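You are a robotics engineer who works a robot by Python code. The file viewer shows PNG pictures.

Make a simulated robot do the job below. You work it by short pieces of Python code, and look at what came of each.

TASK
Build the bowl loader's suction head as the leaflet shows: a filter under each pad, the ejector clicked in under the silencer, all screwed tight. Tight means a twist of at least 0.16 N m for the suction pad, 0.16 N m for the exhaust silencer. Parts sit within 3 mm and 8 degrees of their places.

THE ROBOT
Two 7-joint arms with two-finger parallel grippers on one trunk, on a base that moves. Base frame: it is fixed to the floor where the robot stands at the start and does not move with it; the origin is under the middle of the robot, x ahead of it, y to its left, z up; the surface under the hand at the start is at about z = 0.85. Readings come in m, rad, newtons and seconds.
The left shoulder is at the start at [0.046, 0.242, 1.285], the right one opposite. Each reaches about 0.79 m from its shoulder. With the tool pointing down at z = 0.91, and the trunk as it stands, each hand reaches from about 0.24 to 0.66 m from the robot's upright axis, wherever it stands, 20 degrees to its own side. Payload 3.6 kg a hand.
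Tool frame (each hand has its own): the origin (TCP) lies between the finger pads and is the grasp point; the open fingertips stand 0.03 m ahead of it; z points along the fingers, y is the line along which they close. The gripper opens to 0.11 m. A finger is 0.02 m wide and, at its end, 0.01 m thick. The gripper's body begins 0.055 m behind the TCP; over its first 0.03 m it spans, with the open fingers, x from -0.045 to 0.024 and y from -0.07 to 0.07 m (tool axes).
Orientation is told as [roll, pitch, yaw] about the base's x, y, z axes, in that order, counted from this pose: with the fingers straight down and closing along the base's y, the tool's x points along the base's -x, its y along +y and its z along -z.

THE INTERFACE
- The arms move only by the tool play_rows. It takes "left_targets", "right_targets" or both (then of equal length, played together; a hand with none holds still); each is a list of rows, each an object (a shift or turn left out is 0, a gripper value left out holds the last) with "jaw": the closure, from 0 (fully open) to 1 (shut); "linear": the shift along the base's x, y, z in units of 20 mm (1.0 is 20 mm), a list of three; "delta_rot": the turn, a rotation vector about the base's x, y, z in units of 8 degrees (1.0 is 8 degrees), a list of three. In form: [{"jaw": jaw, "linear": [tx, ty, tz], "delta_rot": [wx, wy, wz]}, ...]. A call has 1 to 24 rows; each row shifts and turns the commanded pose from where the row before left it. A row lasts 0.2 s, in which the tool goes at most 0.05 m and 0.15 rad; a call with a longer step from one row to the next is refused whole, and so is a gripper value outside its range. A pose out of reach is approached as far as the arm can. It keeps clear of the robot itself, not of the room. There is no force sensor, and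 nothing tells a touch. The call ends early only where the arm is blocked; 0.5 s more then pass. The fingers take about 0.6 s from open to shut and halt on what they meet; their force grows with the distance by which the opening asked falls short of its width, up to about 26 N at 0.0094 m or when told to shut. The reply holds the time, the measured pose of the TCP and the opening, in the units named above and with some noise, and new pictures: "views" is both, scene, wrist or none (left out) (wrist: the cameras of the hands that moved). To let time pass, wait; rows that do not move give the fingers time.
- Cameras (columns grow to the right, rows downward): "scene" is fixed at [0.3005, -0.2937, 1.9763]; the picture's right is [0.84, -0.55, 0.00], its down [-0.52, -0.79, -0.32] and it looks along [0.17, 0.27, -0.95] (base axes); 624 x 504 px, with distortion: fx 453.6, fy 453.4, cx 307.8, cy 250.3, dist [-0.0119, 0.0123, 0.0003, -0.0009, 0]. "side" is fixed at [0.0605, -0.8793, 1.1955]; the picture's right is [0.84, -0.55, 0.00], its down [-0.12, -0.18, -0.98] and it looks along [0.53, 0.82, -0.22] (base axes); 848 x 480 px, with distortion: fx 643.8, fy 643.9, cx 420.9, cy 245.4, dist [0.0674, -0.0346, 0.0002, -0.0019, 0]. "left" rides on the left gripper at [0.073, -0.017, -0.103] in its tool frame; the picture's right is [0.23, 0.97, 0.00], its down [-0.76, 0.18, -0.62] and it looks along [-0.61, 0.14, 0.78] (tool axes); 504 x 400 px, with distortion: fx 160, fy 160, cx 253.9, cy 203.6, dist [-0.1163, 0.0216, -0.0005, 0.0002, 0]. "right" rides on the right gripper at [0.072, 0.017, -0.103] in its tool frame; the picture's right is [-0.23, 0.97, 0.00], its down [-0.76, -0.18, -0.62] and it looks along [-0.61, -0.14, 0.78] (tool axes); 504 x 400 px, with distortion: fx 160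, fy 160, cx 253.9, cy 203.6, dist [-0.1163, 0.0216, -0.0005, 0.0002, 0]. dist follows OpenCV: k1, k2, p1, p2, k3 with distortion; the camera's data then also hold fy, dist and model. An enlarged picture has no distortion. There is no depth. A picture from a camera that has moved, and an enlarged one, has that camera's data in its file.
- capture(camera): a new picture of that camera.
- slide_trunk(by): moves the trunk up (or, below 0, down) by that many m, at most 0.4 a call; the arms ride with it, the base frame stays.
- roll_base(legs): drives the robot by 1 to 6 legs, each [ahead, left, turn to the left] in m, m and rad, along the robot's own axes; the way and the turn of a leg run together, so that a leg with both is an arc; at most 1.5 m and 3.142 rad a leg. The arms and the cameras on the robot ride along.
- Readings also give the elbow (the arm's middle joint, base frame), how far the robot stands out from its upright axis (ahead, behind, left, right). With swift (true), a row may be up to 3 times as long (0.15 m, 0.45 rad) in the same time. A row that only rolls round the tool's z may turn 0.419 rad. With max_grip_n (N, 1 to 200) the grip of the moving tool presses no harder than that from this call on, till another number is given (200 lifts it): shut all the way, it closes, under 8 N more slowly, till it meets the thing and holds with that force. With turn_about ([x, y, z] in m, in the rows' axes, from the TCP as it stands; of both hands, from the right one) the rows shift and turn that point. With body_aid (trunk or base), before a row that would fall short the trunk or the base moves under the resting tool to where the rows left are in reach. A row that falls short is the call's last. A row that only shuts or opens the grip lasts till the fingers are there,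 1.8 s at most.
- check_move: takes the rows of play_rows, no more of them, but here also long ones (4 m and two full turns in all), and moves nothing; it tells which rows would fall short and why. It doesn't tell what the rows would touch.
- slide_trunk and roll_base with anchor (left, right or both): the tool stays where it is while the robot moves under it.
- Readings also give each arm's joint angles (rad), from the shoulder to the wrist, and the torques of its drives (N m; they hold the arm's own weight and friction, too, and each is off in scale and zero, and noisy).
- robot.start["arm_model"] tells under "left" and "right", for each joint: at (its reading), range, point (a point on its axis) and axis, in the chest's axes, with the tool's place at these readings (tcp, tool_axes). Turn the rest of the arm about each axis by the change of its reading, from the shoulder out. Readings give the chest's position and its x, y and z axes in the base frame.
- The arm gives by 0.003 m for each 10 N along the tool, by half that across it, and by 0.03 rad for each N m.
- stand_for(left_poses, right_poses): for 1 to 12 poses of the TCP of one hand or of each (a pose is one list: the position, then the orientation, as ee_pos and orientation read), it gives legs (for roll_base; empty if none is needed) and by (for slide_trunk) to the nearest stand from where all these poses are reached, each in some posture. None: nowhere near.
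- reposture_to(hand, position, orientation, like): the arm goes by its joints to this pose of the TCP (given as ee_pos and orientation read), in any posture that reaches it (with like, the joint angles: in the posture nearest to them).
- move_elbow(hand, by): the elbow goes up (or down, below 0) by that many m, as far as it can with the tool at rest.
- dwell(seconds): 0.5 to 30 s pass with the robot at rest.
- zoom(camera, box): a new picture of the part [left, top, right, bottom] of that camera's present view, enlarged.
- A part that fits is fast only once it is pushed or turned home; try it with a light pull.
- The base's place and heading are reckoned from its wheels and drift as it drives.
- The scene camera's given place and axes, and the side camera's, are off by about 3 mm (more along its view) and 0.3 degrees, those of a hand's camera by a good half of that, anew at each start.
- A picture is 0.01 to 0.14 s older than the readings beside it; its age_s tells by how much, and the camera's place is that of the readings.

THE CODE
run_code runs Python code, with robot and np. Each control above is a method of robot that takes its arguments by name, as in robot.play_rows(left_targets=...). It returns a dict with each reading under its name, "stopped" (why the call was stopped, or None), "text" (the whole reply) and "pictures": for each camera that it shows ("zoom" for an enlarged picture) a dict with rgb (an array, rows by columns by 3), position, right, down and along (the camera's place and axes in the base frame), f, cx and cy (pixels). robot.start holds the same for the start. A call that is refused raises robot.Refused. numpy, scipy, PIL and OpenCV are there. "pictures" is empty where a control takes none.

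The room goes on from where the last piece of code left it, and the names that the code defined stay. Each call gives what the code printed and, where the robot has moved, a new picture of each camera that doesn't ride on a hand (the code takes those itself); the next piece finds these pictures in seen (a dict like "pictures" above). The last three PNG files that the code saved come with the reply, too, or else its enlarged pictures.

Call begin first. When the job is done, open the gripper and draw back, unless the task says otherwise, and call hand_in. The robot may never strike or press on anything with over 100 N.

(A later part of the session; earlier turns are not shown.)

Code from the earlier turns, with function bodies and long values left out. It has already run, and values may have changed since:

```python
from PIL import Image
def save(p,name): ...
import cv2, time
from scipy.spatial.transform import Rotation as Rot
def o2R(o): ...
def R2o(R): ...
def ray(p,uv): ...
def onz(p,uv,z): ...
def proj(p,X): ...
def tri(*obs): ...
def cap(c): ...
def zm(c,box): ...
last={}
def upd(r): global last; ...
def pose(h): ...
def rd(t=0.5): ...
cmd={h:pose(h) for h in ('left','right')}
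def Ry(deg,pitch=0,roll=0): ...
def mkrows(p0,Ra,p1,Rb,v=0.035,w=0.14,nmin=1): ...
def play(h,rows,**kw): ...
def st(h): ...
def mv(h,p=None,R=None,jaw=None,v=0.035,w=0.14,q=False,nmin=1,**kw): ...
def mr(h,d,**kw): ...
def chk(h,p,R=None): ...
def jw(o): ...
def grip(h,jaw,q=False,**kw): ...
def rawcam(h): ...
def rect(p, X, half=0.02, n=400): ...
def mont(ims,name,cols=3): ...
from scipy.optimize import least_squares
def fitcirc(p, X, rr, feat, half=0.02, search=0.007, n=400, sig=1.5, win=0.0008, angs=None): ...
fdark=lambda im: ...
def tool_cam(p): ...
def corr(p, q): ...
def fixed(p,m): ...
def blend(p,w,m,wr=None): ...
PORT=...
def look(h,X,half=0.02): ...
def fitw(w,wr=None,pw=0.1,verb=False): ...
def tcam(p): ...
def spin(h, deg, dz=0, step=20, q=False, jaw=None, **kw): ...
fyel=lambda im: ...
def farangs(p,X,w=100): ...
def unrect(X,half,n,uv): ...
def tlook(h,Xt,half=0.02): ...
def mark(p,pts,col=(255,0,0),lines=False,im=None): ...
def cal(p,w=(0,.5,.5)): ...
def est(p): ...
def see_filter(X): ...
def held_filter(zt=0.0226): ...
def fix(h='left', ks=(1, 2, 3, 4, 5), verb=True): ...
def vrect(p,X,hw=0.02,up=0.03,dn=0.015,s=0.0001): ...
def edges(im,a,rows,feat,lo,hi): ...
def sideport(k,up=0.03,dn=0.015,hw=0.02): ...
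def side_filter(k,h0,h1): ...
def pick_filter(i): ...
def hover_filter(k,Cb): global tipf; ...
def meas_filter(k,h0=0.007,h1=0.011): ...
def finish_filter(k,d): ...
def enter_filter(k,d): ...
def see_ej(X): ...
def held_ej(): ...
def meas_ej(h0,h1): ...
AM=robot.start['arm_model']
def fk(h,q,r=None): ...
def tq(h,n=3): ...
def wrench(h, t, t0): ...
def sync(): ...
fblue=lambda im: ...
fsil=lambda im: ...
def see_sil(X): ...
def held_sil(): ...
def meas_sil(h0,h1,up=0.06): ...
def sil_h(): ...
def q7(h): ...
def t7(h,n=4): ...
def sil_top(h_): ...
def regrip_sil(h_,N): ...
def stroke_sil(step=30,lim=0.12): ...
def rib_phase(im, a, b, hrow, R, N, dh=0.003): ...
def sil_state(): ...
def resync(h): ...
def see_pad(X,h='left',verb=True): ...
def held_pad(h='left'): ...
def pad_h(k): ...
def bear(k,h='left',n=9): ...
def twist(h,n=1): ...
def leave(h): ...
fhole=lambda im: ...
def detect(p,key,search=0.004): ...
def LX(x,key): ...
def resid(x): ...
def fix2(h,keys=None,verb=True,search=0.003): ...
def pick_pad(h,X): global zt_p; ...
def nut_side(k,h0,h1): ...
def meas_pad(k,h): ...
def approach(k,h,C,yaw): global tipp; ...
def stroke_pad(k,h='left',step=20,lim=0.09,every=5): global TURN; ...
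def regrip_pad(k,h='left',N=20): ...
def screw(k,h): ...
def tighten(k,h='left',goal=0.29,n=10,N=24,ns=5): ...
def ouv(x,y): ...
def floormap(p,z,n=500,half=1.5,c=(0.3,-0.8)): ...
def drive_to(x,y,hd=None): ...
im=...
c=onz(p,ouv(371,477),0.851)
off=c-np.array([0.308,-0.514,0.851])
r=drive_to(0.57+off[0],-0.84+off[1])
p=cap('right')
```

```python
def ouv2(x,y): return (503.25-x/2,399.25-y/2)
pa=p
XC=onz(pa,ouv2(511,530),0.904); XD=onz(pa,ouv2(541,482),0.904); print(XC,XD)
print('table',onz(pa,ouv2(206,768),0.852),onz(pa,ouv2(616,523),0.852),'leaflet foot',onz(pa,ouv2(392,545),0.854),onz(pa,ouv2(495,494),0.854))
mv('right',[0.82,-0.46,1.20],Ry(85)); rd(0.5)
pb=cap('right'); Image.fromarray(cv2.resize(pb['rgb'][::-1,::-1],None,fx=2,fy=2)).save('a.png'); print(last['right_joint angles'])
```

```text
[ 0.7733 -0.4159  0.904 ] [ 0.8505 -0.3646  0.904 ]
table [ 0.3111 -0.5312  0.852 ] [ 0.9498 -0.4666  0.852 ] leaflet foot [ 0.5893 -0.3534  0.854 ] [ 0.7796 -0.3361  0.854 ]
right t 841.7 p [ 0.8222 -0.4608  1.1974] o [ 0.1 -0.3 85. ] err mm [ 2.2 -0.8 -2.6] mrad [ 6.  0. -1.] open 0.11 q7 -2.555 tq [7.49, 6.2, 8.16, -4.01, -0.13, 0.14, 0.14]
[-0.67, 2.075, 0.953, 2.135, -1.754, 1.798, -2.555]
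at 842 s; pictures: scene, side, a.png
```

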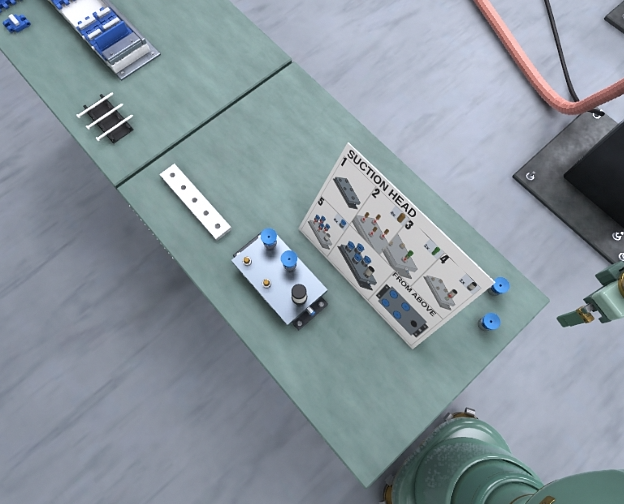

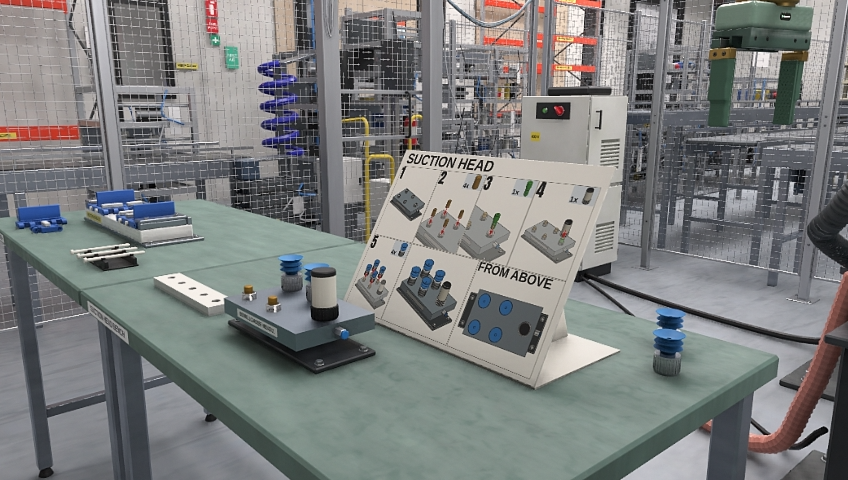

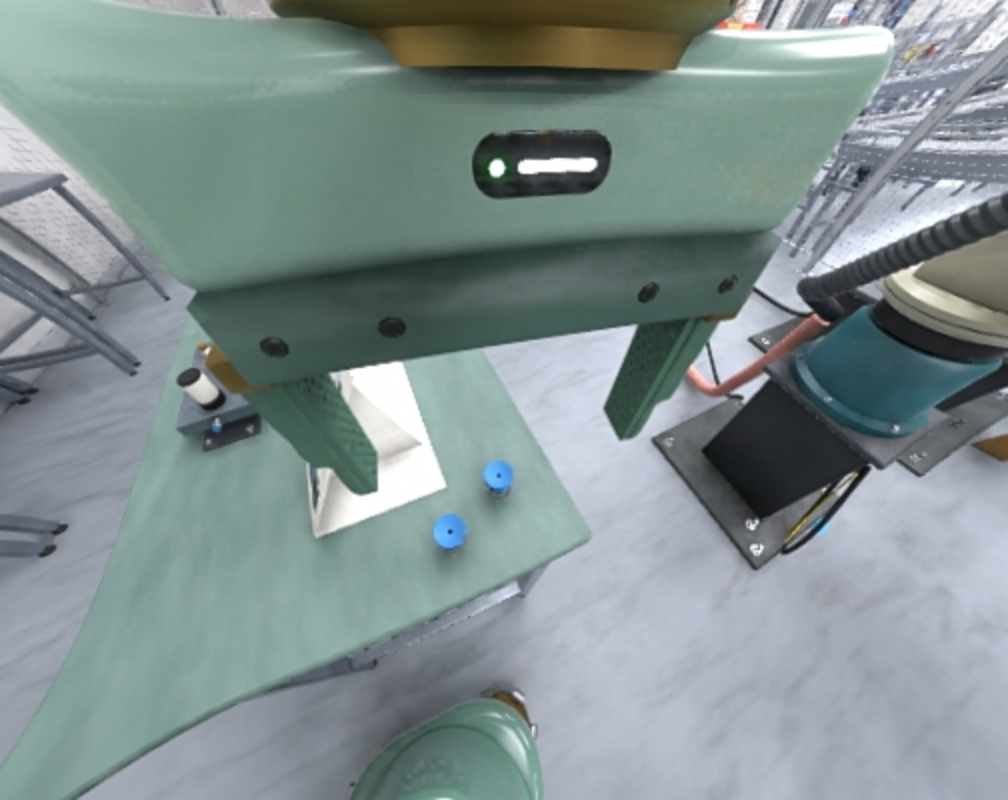

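```python
h='right'
RT=Rot.from_euler('z',88,degrees=True).as_matrix()@Ry(0,-20,0); print(RT[:,2])
mv(h,[0.79,-0.47,1.10],RT); mv(h,[XC[0],XC[1]-0.02,1.0],v=0.02); rd(0.5)
XC=np.array([XC[0],XC[1],0.9043]); C,P,p,im=see_pad(XC,h); XC[:2]=C[:2]
XD=np.array([XD[0],XD[1],0.9043])
mv(h,[XC[0],XC[1],0.955],v=0.015); rd(0.5); C,P,p,im=see_pad(XC,h); XC[:2]=C[:2]
mont([cap(h),im],'a.png'); print(last['right_joint angles'],last['right_elbow'])
```

```text
[ 0.0119  0.3418 -0.9397]
right t 843.2 p [ 0.7911 -0.4711  1.101 ] o [ -0.3 -20.1  88.4] err mm [ 1.1 -1.1  1. ] mrad [ 2. -6.  4.] open 0.11 q7 -1.969 tq [6.43, 3.97, 6.81, -1.7, -0.44, -0.1, 0.14]
right t 844.9 p [ 0.7763 -0.4364  0.9991] o [ -0.2 -19.9  88.3] err mm [ 3.  -0.5 -0.9] mrad [-1. -4.  4.] open 0.11 q7 -1.62 tq [9.04, 2.78, 6.46, -0.66, -0.34, 0.04, -0.03]
pad [ 0.7757 -0.411   0.9043] r 19.83 0.04 tcp [ 0.7752 -0.4363  0.9992] off mm [  0.45  25.29 -94.85]
right t 846.8 p [ 0.7787 -0.4127  0.9537] o [ -0.3 -19.9  88.3] err mm [ 3.  -1.7 -1.3] mrad [-1. -6.  3.] open 0.11 q7 -1.518 tq [10.33, 1.58, 6.82, -0.77, -0.29, 0.08, -0.05]
pad [ 0.7752 -0.411   0.9043] r 19.84 0.04 tcp [ 0.7766 -0.4115  0.9545] off mm [ -1.32   0.53 -50.17]
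[-1.18, 2.468, 0.571, 2.091, -2.503, 0.948, -1.518] [0.9694, -0.5207, 1.3465]
at 847 s; pictures: scene, side, a.png
```

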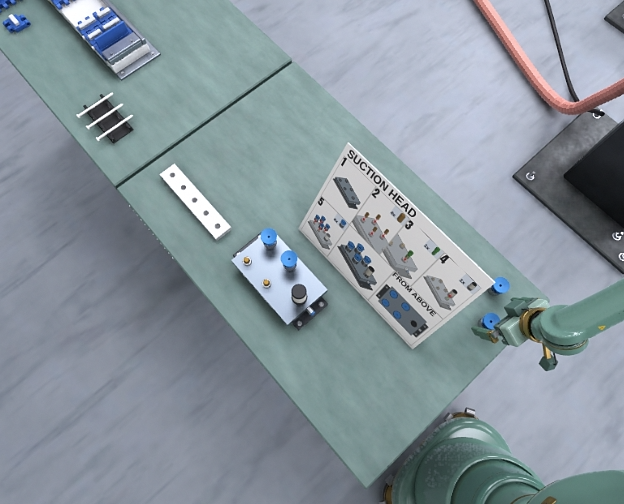

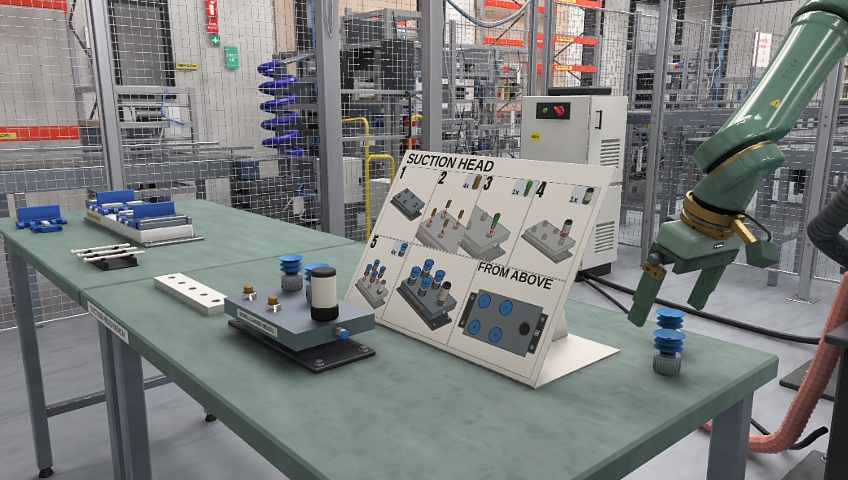

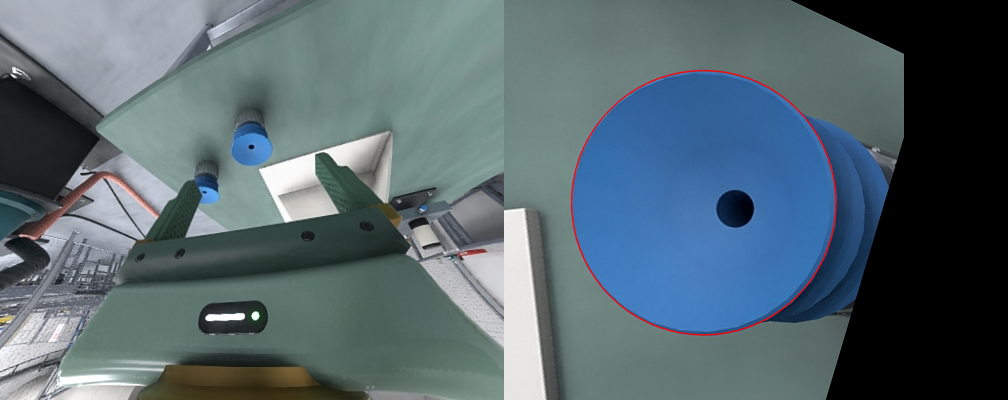

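```python
grip(h,jw(0.058),q=True)
tgt=cmd[h][0]+np.array([(C-P)[0],(C-P)[1],0.892-P[2]]); chk(h,tgt)
mv(h,tgt,v=0.01); rd(0.5)
z=tlook(h,[0,0,0.01],0.04); pc=cal(z); P,R=est(pc); print('est',P,XC-P)
mont([z,look('side',[0.77,-0.38,0.89],0.06)],'a.png')
```

```text
right hand would fall short: row 1 (row 1: joint 1, 2 at its end (1 is at the shoulder); short by 0.045 m and 0.0 rad; another posture of the arm reaches the last pose; with body_aid the robot looks for a place from which the rows are in reach)
right t 849.2 p [ 0.7767 -0.4106  0.9378] o [ -0.2 -19.9  88.3] err mm [ 2.4 -0.1 45.3] mrad [-1. -4.  4.] open 0.0577 q7 -1.375 tq [10.08, 1.47, 5.99, -1.32, -0.08, 0.08, -0.03]
est [ 0.777  -0.4113  0.9381] [-0.0017  0.0002 -0.0338]
at 850 s; pictures: scene, side, a.png
```

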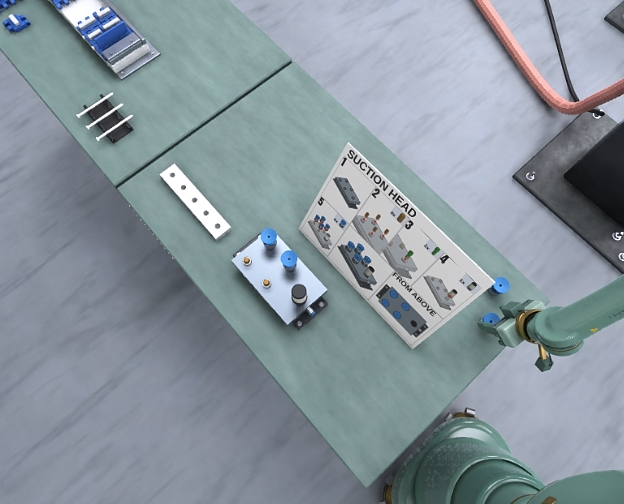

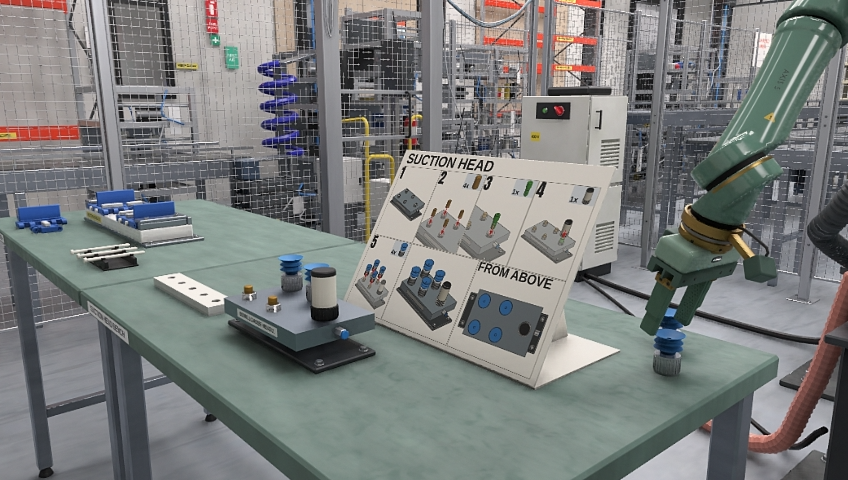

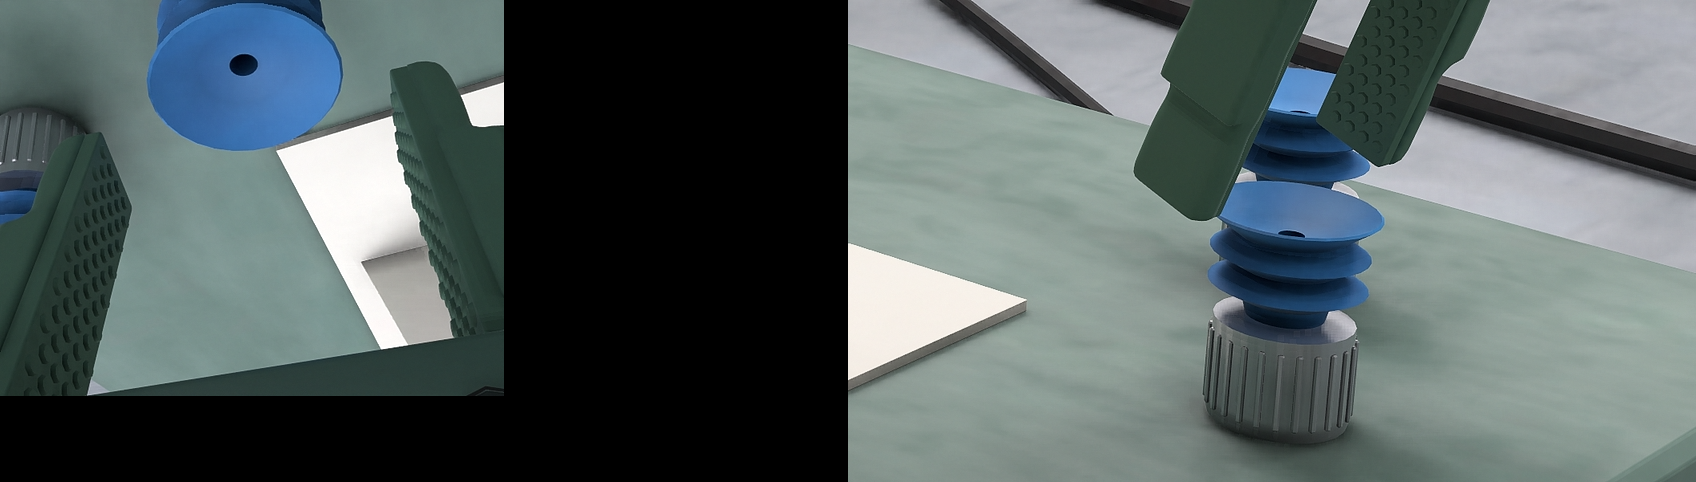

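```python
cmd[h]=(pose(h)[0],RT)
mv(h,[0.777,-0.43,1.02],v=0.02); mv(h,[0.85,-0.50,1.15],Ry(60))
print('hose end',tri((pa,ouv2(775,297)),(pb,ouv2(812,290))),'pink',tri((pa,ouv2(690,382)),(pb,ouv2(692,376))))
print('pedestal corner',onz(pb,ouv2(654,441),0),onz(pb,ouv2(757,568),0))
mv(h,[0.92,-0.52,1.2],Ry(10)); rd(0.5); pc_=cap(h)
Image.fromarray(cv2.resize(pc_['rgb'][::-1,::-1],None,fx=2,fy=2)).save('a.png'); print(last['right_joint angles'],last['right_elbow'])
```

```text
right t 851.1 p [ 0.7776 -0.4313  1.0199] o [ -0.2 -19.9  88.3] err mm [ 0.6 -1.3 -0.1] mrad [-1. -4.  4.] open 0.0577 q7 -1.578 tq [8.42, 4.47, 6.4, -1.97, -0.14, -0.05, 0.05]
right t 852.5 p [ 0.8489 -0.4987  1.1511] o [ 0.1 -0.1 60.1] err mm [-1.1  1.3  1.1] mrad [1. 0. 2.] open 0.0577 q7 -2.023 tq [5.84, 8.38, 7.37, -3.9, 0.14, 0.07, 0.02]
hose end (array([ 1.8964, -0.1076,  0.8469]), [4.48, 4.48]) pink (array([ 1.2233, -0.3066,  0.919 ]), [6.97, 6.97])
pedestal corner [ 1.7351 -0.0586  0.    ] [ 1.8085 -0.6957  0.    ]
right t 854.3 p [ 0.9216 -0.5214  1.2003] o [ 0.1  0.3 10. ] err mm [ 1.6 -1.4  0.3] mrad [0. 5. 0.] open 0.0577 q7 -1.525 tq [4.05, 10.09, 7.57, -4.51, -0.03, -0.03, 0.03]
[0.276, 1.965, -0.021, 2.278, -1.693, 1.765, -1.527] [1.1025, -0.7484, 1.4105]
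at 855 s; pictures: scene, side, a.png
```

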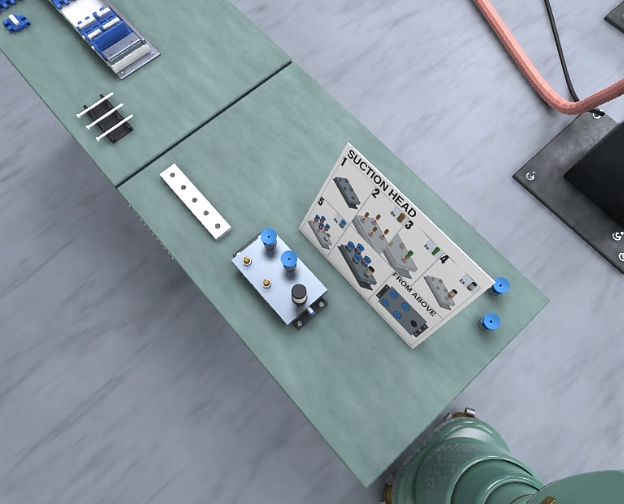

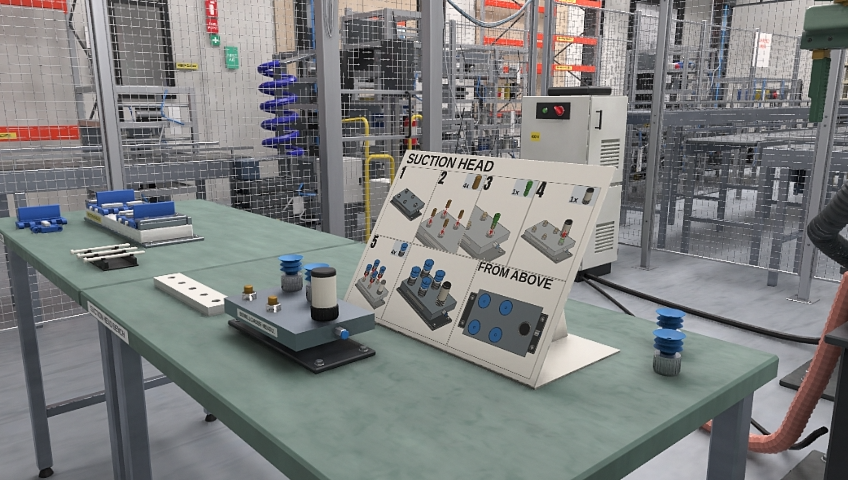

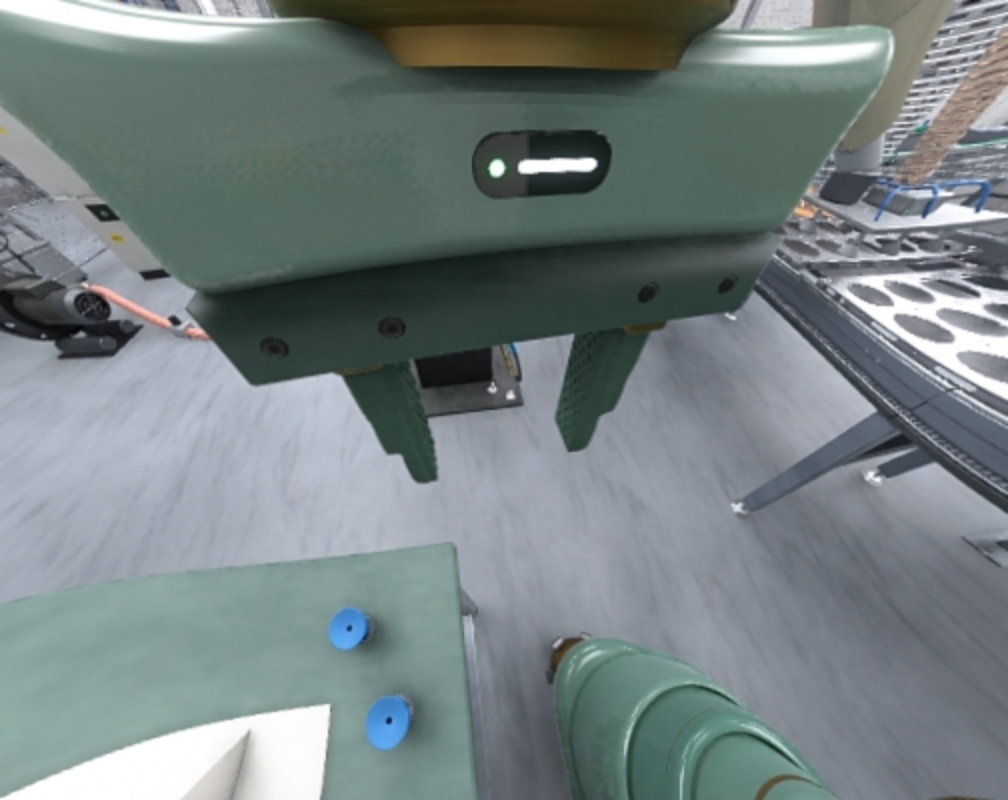

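```python
r=upd(robot.move_elbow(hand='right',by=-0.22)); print(r['stopped'],r['right_joint angles'],r['right_elbow']); st(h)
```

```text
None [-0.445, 1.618, 0.923, 2.278, -2.142, 2.339, -1.709] [1.1209, -0.7172, 1.3012]
right t 857.1 p [ 0.9217 -0.5213  1.2006] o [ 0.2 -0.1 10. ] err mm [ 1.7 -1.3  0.6] mrad [ 3. -0.  0.] open 0.0577 q7 -1.709 tq [4.01, 10.04, 7.53, -2.39, -0.02, -0.02, 0.03]
at 857 s; pictures: scene, side
```

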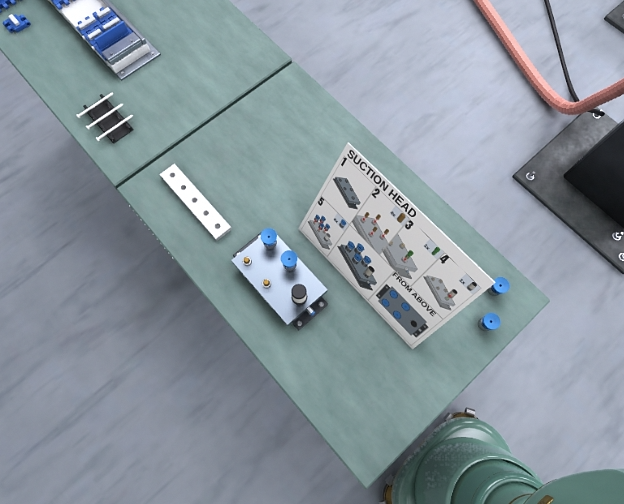

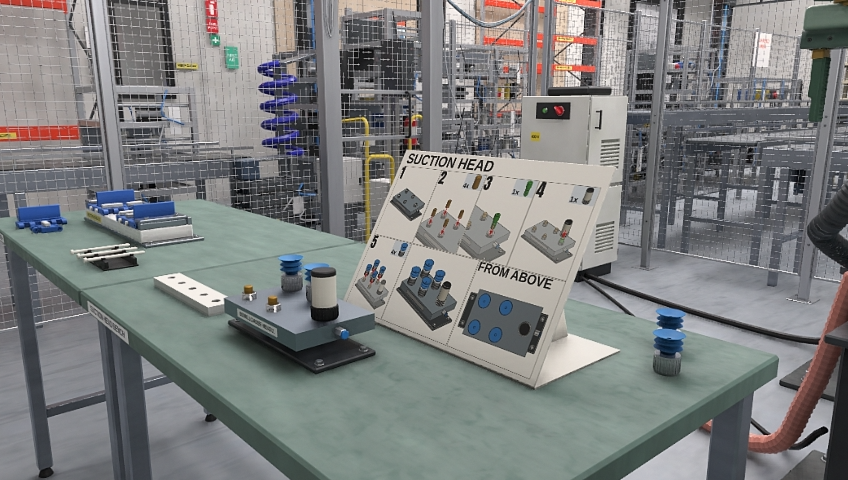

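```python
try:
    r=upd(robot.reposture_to(hand='right',position=[0.91,-0.53,1.17],orientation=[0,0,np.radians(10)],like=[0.7,1.2,-0.7,2.3,-2.0,2.2,-1.6])); print(r['stopped'],r['right_joint angles'],r['right_elbow'])
except robot.Refused as ex: print('refused',ex)
cmd[h]=(pose(h)[0],Ry(10)); st(h)
chk(h,[0.775,-0.411,0.892],RT); chk(h,[0.853,-0.36,0.892],RT); chk(h,[0.40,-0.43,0.892],RT)
```

```text
None [-1.18, 1.588, 1.546, 2.358, -2.145, 2.217, -1.578] [1.1215, -0.7163, 1.2965]
right t 860.7 p [ 0.91   -0.5301  1.1701] o [-0.1 -0.1  9.9] err mm [0. 0. 0.] mrad [-1. -2. -3.] open 0.0577 q7 -1.578 tq [4.04, 3.21, 7.35, -2.67, -0.08, 0.01, -0.01]
right hand would fall short: row 4 (row 4: joint 1, 2 at its end (1 is at the shoulder); short by 0.043 m and 0.192 rad; another posture of the arm reaches the last pose; with body_aid the robot looks for a place from which the rows are in reach)
right hand would fall short: row 4 (row 4: joint 1, 2 at its end (1 is at the shoulder); short by 0.017 m and 0.07 rad; another posture of the arm reaches the last pose; with body_aid the robot looks for a place from which the rows are in reach)
right hand would fall short: row 3, 4, 5, 6 (row 3: joint 1, 2 at its end (1 is at the shoulder); short by 0.038 m and 0.087 rad; another posture of the arm reaches the last pose; with body_aid the robot looks for a place from which the rows are in reach)
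at 861 s; pictures: scene, side
```

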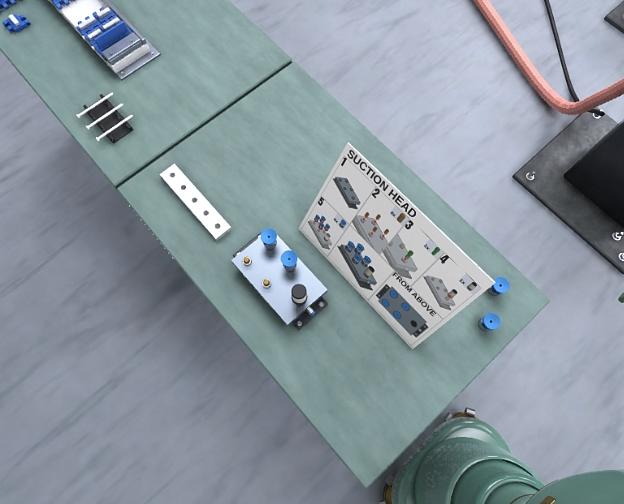

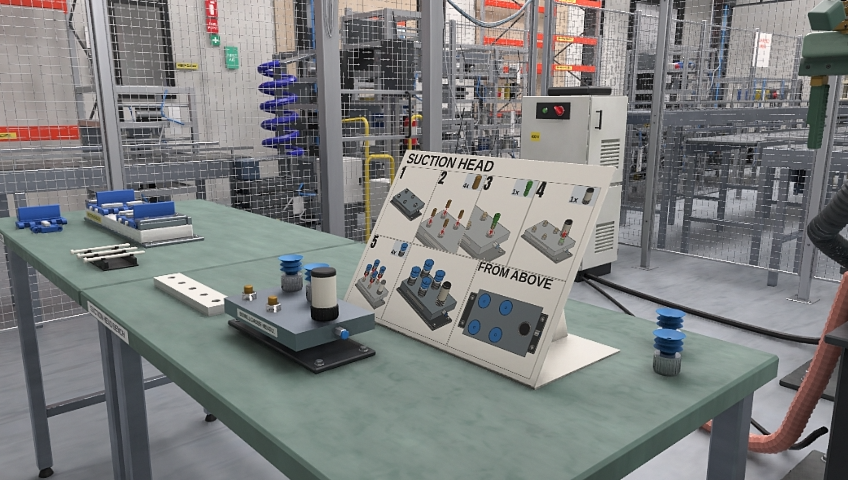

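```python
def fkR(h,q):
    m=AM[h]; Rr=np.eye(3)
    for i in range(7):
        a=Rr@np.array(m['axis'][i]); a/=np.linalg.norm(a); Rr=Rot.from_rotvec(a*(q[i]-m['at'][i])).as_matrix()@Rr
    A=np.array(last['chest axes']).T; return A@Rr@np.array(m['tool_axes']).T
def ik(h,p,R,q0,wt=0.01):
    rg=np.array(AM[h]['range']); q0=np.array(q0,float)
    f=lambda q:np.r_[(fk(h,q)[0]-p)*10,Rot.from_matrix(fkR(h,q)@R.T).as_rotvec()*3,wt*(q-q0)]
    o=least_squares(f,np.clip(q0,rg[:,0]+.06,rg[:,1]-.06),bounds=(rg[:,0]+.05,rg[:,1]-.05)); return o.x,np.abs(o.fun[:6]).max(),fk(h,o.x)[2][3]
print(fk(h,last['right_joint angles'])[0],np.degrees(R2o(fkR(h,last['right_joint angles']))))
for p_,y in [([0.90,-0.48,1.15],20),([0.86,-0.47,1.18],30)]:
    print(ik(h,np.array(p_),Ry(y),[1.4,1.1,-1.2,2.1,-2.0,2.0,-1.8]))
q,e,el=ik(h,np.array([0.90,-0.48,1.15]),Ry(20),[1.0,1.1,-0.9,2.1,-2.0,2.0,-1.8]); print(q,e,el)
try:
    r=upd(robot.reposture_to(hand='right',position=[0.90,-0.48,1.15],orientation=[0,0,np.radians(20)],like=[float(v) for v in q])); print(r['stopped'],r['right_joint angles'],r['right_elbow']); cmd[h]=(pose(h)[0],Ry(20))
except robot.Refused as ex: print('refused',ex)
st(h)
```

```text
[ 0.9099 -0.5309  1.169 ] [ 0.0322 -0.1001  9.899 ]
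(array([ 1.4888,  1.4069, -1.2047,  2.2009, -2.2358,  2.192 , -1.7652]), np.float64(1.5637344036755982e-05), array([ 1.1084, -0.6728,  1.2833]))
(array([ 1.6398,  1.2586, -1.2626,  2.1678, -2.2369,  2.2993, -1.8766]), np.float64(2.5187276519734723e-05), array([ 1.0879, -0.6312,  1.2934]))
[ 1.2167  1.3794 -0.904   2.2008 -2.3221  2.2897 -1.8218] 3.341175529577649e-05 [ 1.1065 -0.6695  1.2675]
None [1.274, 1.393, -0.948, 2.206, -2.295, 2.276, -1.812] [1.1044, -0.6701, 1.2719]
right t 865.0 p [ 0.9005 -0.4799  1.1505] o [ 0.2  0.2 20. ] err mm [0. 0. 0.] mrad [ 2.  4. -0.] open 0.0577 q7 -1.812 tq [5.71, 4.63, 8.41, -1.24, -0.06, -0.06, 0.02]
at 865 s; pictures: scene, side
```

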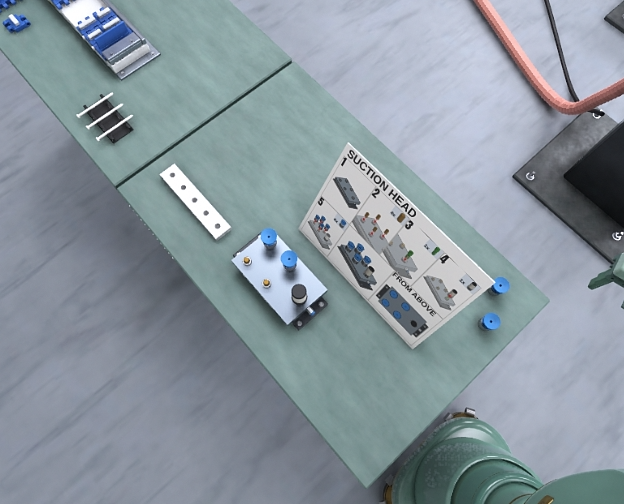

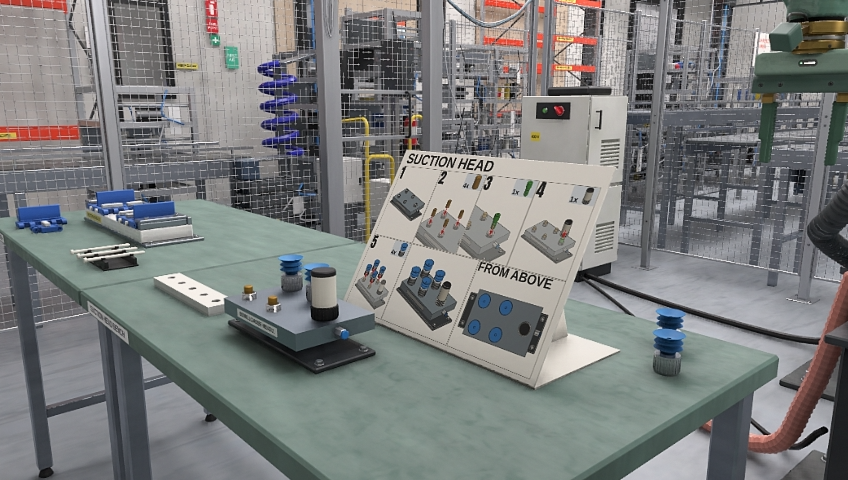

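```python
mv(h,[0.84,-0.46,1.08],Ry(50),q=True); mv(h,[0.79,-0.44,1.03],RT); print(last['right_joint angles'],last['right_elbow'])
chk(h,[0.775,-0.411,0.892],RT); chk(h,[0.853,-0.36,0.892],RT); chk(h,[0.40,-0.43,0.892],RT)
mv(h,[XC[0],XC[1],0.955],v=0.015); rd(0.5); C,P,p,im=see_pad(XC,h); XC[:2]=C[:2]
mont([cap(h),im],'a.png'); print(last['right_joint angles'],last['right_elbow'])
```

```text
right t 868.7 p [ 0.7883 -0.44    1.0298] o [ -0.1 -20.2  88.1] err mm [-1.7  0.  -0.2] mrad [ 4. -1.  1.] open 0.0577 q7 -2.379 tq [7.32, 4.38, 7.97, 1.34, -0.46, -0.08, -0.03]
[1.1, 1.084, -1.26, 2.32, -2.803, 1.855, -2.379] [1.0579, -0.604, 1.2057]
every row is in reach
every row is in reach
every row is in reach
right t 870.3 p [ 0.7749 -0.4127  0.9553] o [ -0.1 -20.1  88. ] err mm [-0.3 -1.7  0.3] mrad [ 2. -1. -0.] open 0.0577 q7 -2.309 tq [7.62, 5.32, 8.07, 1.85, -0.48, -0.09, 0.04]
pad [ 0.7755 -0.4108  0.9043] r 19.97 0.04 tcp [ 0.7738 -0.4125  0.9558] off mm [  1.73   1.61 -51.46]
[1.018, 0.967, -1.363, 2.105, -2.873, 1.658, -2.309] [1.0339, -0.5927, 1.1736]
at 871 s; pictures: scene, side, a.png
```

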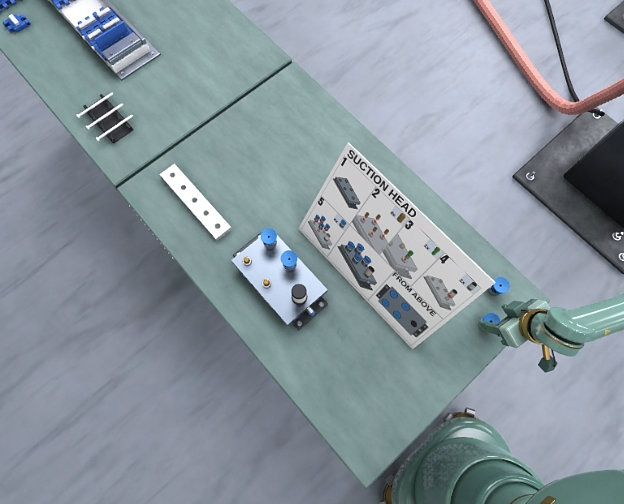

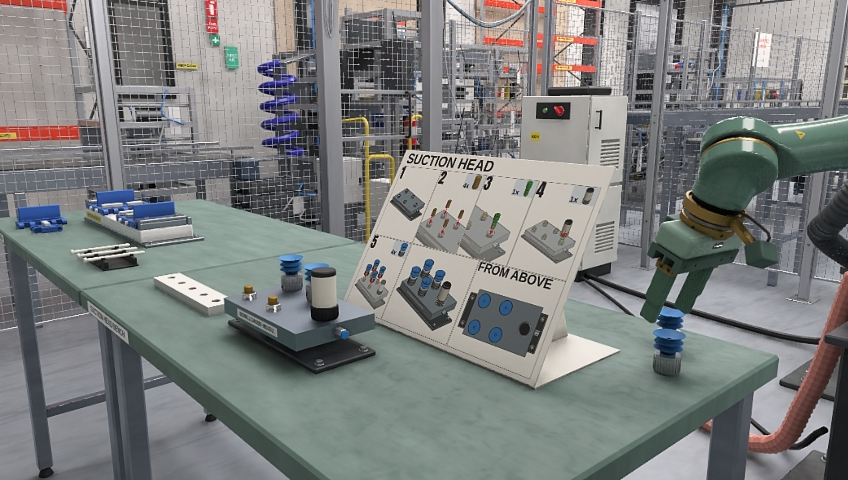

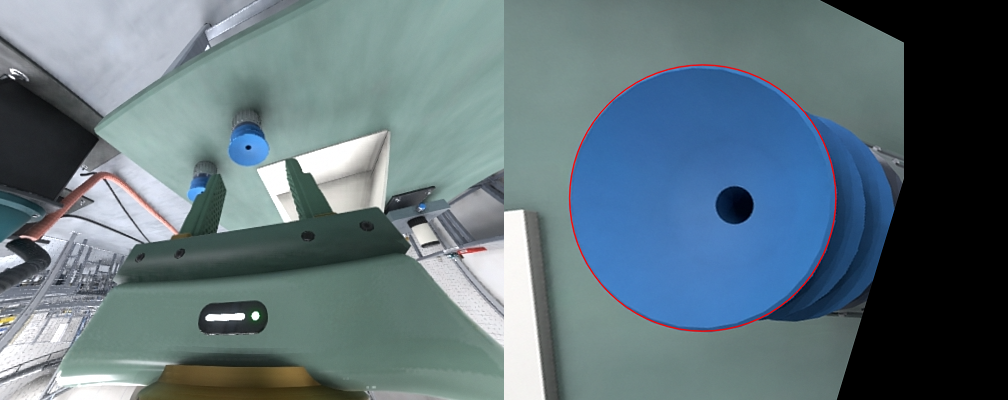

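```python
r=upd(robot.move_elbow(hand='right',by=0.08)); print(r['right_joint angles'],r['right_elbow']); rd(0.5)
C,P,p,im=see_pad(XC,h)
mv(h,cmd[h][0]+np.array([(C-P)[0],(C-P)[1],0.892-P[2]]),v=0.01); rd(0.5)
z=tlook(h,[0,0,0.01],0.04); P,R=est(cal(z)); print('est',P,XC-P)
assert abs(P[2]-0.892)<0.003 and np.linalg.norm((XC-P)[:2])<0.003
grip(h,1.0,max_grip_n=10,q=True); grip(h,1.0,max_grip_n=20); zg=np.mean([P[2],pose(h)[0][2]])
z1=look('side',[0.77,-0.38,0.89],0.06)
mr(h,[0,0,0.015],v=0.006,q=True); mr(h,[0,-0.03,0.035],v=0.015); rd(0.5)
z2=look('side',[0.77,-0.41,0.93],0.06)
mont([z1,z2],'a.png'); save(tlook(h,[0,0,0.01],0.04),'b.png')
```

```text
[1.567, 0.929, -2.023, 2.107, -2.656, 1.339, -1.939] [1.0224, -0.5556, 1.2558]
pad [ 0.7755 -0.4107  0.9043] r 19.97 0.03 tcp [ 0.7737 -0.4124  0.9559] off mm [  1.81   1.71 -51.56]
right t 874.4 p [ 0.7767 -0.4099  0.8906] o [ -0.1 -20.1  88. ] err mm [-0.3 -0.6 -0.5] mrad [ 2. -1. -0.] open 0.0577 q7 -1.864 tq [8.92, 2.41, 7.69, 0.74, -0.46, 0.03, 0.01]
est [ 0.7771 -0.4108  0.8918] [-0.0015 -0.      0.0125]
right t 876.9 p [ 0.7777 -0.4113  0.8914] o [ -0.1 -20.   88.1] err mm [ 0.7 -2.   0.3] mrad [-0. -1.  1.] open 0.0372 q7 -1.866 tq [9.22, 1.28, 7.72, 0.7, -0.42, -0.11, 0.11]
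right t 879.3 p [ 0.7771 -0.44    0.942 ] o [ -0.1 -20.   88.1] err mm [ 0.1 -0.7  0.9] mrad [-0. -1.  1.] open 0.0372 q7 -1.88 tq [7.89, 1.1, 7.84, 0.49, -0.38, -0.11, 0.07]
at 880 s; pictures: scene, side, a.png, b.png
```

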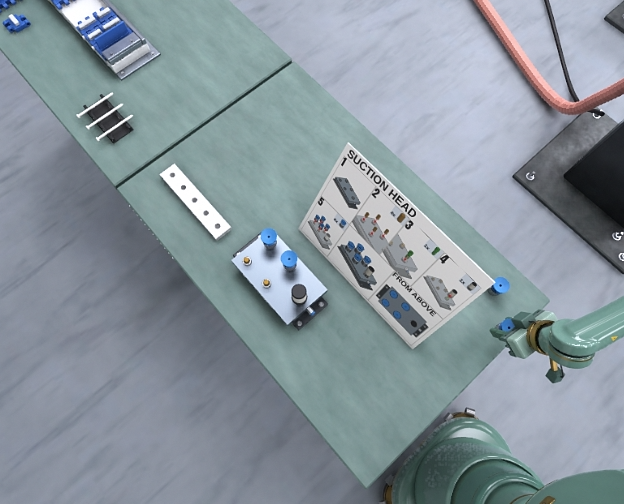

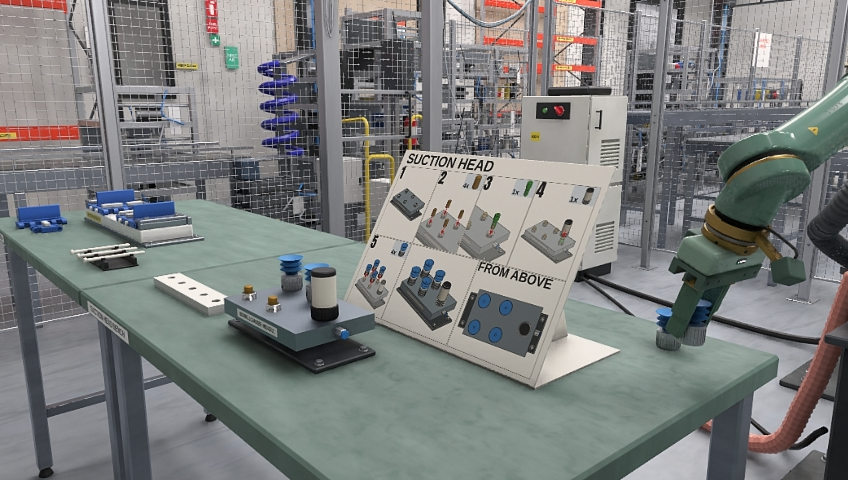

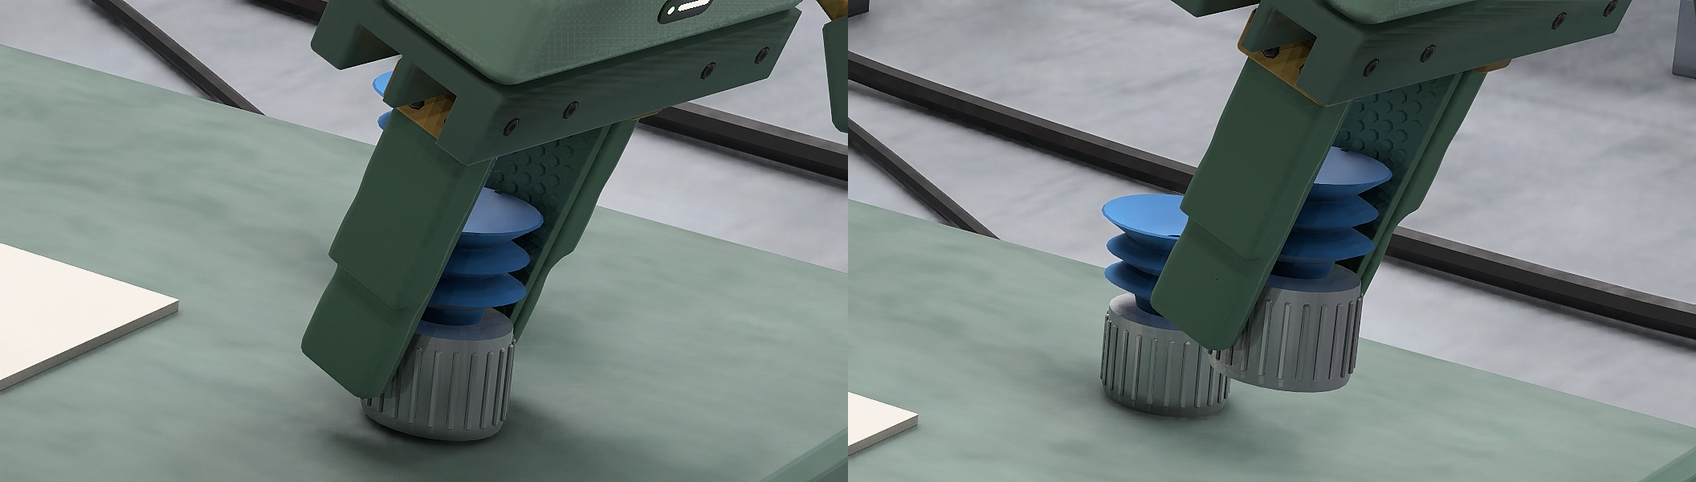

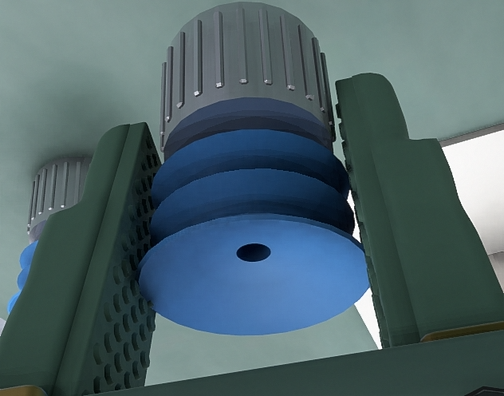

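```python
def put_down(h,xy,zg):
    mv(h,[xy[0],xy[1],cmd[h][0][2]],v=0.03); mv(h,[xy[0],xy[1],zg+0.008],v=0.01,q=True); t0=tq(h)
    for i in range(9):
        mr(h,[0,0,-0.0015],v=0.001,q=True); w=wrench(h,tq(h,2),t0); print(round(pose(h)[0][2]-zg,4),np.round(w[:3],1))
        if w[2]<-2.5: break
    mr(h,[0,0,0.0007],q=True)
    grip(h,jw(0.058),q=True); mr(h,[0,-0.005,0.065],v=0.012); rd(0.5)
mv(h,[0.60,-0.445,0.945],v=0.03,q=True)
put_down(h,(0.40,-0.43),zg)
C,P,p,im=see_pad(np.array([0.40,-0.43,0.9043]),h); save(p,'a.png')
```

```text
right t 884.0 p [ 0.4004 -0.4291  0.944 ] o [ -0.1 -20.   88.1] err mm [ 0.4  0.9 -1. ] mrad [-0. -1.  1.] open 0.0372 q7 -1.845 tq [11.51, -0.11, 8.33, -0.87, -0.47, -0.07, 0.0]
0.0057 [ 0.1 -0.1  1.3]
0.0037 [-0.1  0.3 -0.5]
0.0039 [ 0.4 -0.3 -0.1]
0.0012 [-0.8  0.3 -0.5]
0.0012 [-0.6  0.2 -0.6]
0.0004 [-1.8 -0.4 -2.4]
0.0004 [-1.  -0.5 -6.4]
right t 901.5 p [ 0.3986 -0.4358  0.9564] o [ -0.2 -20.1  88.1] err mm [-1.4 -0.8  1.6] mrad [ 2. -4. -0.] open 0.0585 q7 -1.838 tq [10.13, -0.23, 8.01, -1.82, -0.22, -0.01, -0.04]
pad [ 0.3967 -0.431   0.9043] r 19.9 0.04 tcp [ 0.3979 -0.4352  0.9552] off mm [ -1.24   4.24 -50.93]
at 902 s; pictures: scene, side, a.png
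```

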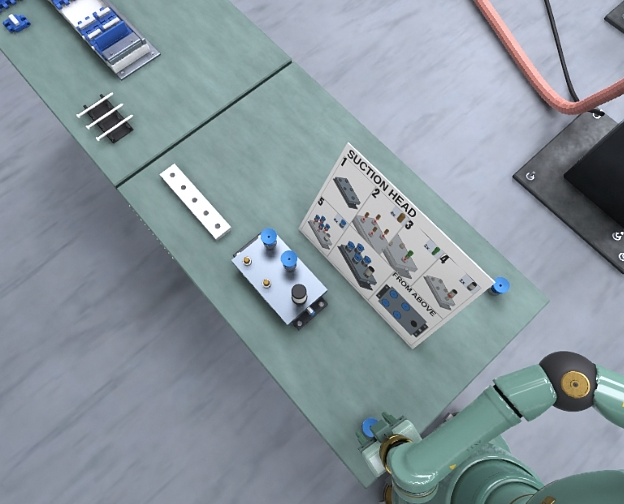

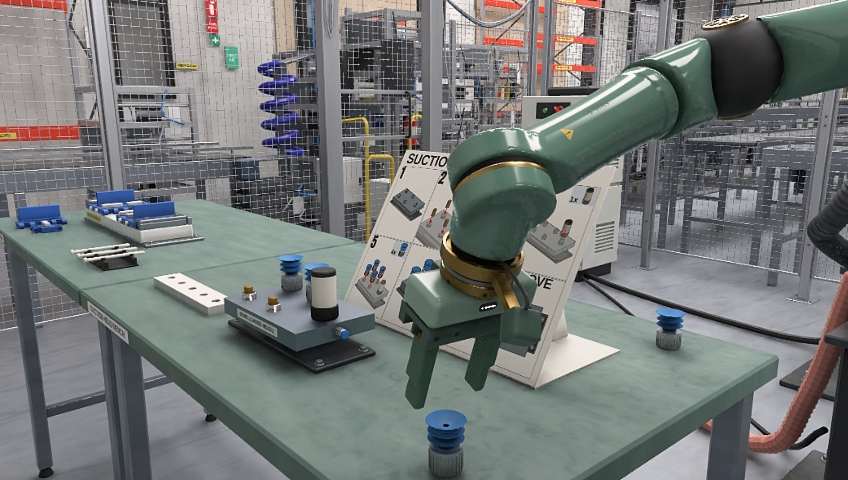

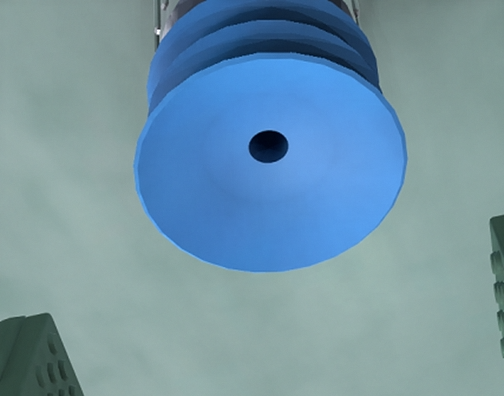

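```python
mv(h,[0.45,-0.45,0.975],q=True); mv(h,[0.853,-0.44,0.975]); mv(h,[0.853,-0.375,0.97],v=0.02); rd(0.5)
XD=np.array([0.853,-0.360,0.9043]); C,P,p,im=see_pad(XD,h); XD[:2]=C[:2]
mv(h,cmd[h][0]+np.array([(C-P)[0],(C-P)[1],0.952-P[2]]),v=0.01); rd(0.5); C,P,p,im=see_pad(XD,h); XD[:2]=C[:2]
mont([cap(h),im],'a.png'); print(last['right_joint angles'],last['right_elbow']); chk(h,[XD[0],XD[1],0.892])
```

```text
right t 905.9 p [ 0.8511 -0.4413  0.9754] o [  0.  -19.9  88.1] err mm [-1.9 -1.3  0.4] mrad [-1.  0.  1.] open 0.0585 q7 -2.061 tq [5.94, 0.48, 8.11, 0.16, -0.3, -0.09, 0.0]
right t 907.3 p [ 0.851  -0.3766  0.9712] o [  0.  -19.9  88.1] err mm [-2.  -1.6  1.2] mrad [-1.  0.  1.] open 0.0585 q7 -2.161 tq [8.32, 1.57, 8.57, -0.14, -0.41, -0.08, 0.12]
pad [ 0.8542 -0.3589  0.9043] r 19.96 0.04 tcp [ 0.8509 -0.3754  0.9711] off mm [  3.26  16.41 -66.8 ]
right t 908.6 p [ 0.8577 -0.3597  0.9513] o [ -0.1 -19.9  88.1] err mm [ 1.4 -1.1  0.4] mrad [-1. -2.  0.] open 0.0585 q7 -2.169 tq [8.71, 1.84, 8.96, -0.11, -0.37, -0.16, 0.01]
pad [ 0.8542 -0.3579  0.9043] r 20.0 0.03 tcp [ 0.8564 -0.3594  0.9518] off mm [ -2.23   1.49 -47.53]
[1.662, 1.051, -2.126, 1.894, -2.423, 1.072, -2.168] [1.0506, -0.5834, 1.2781]
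every row is in reach
at 909 s; pictures: scene, side, a.png
```

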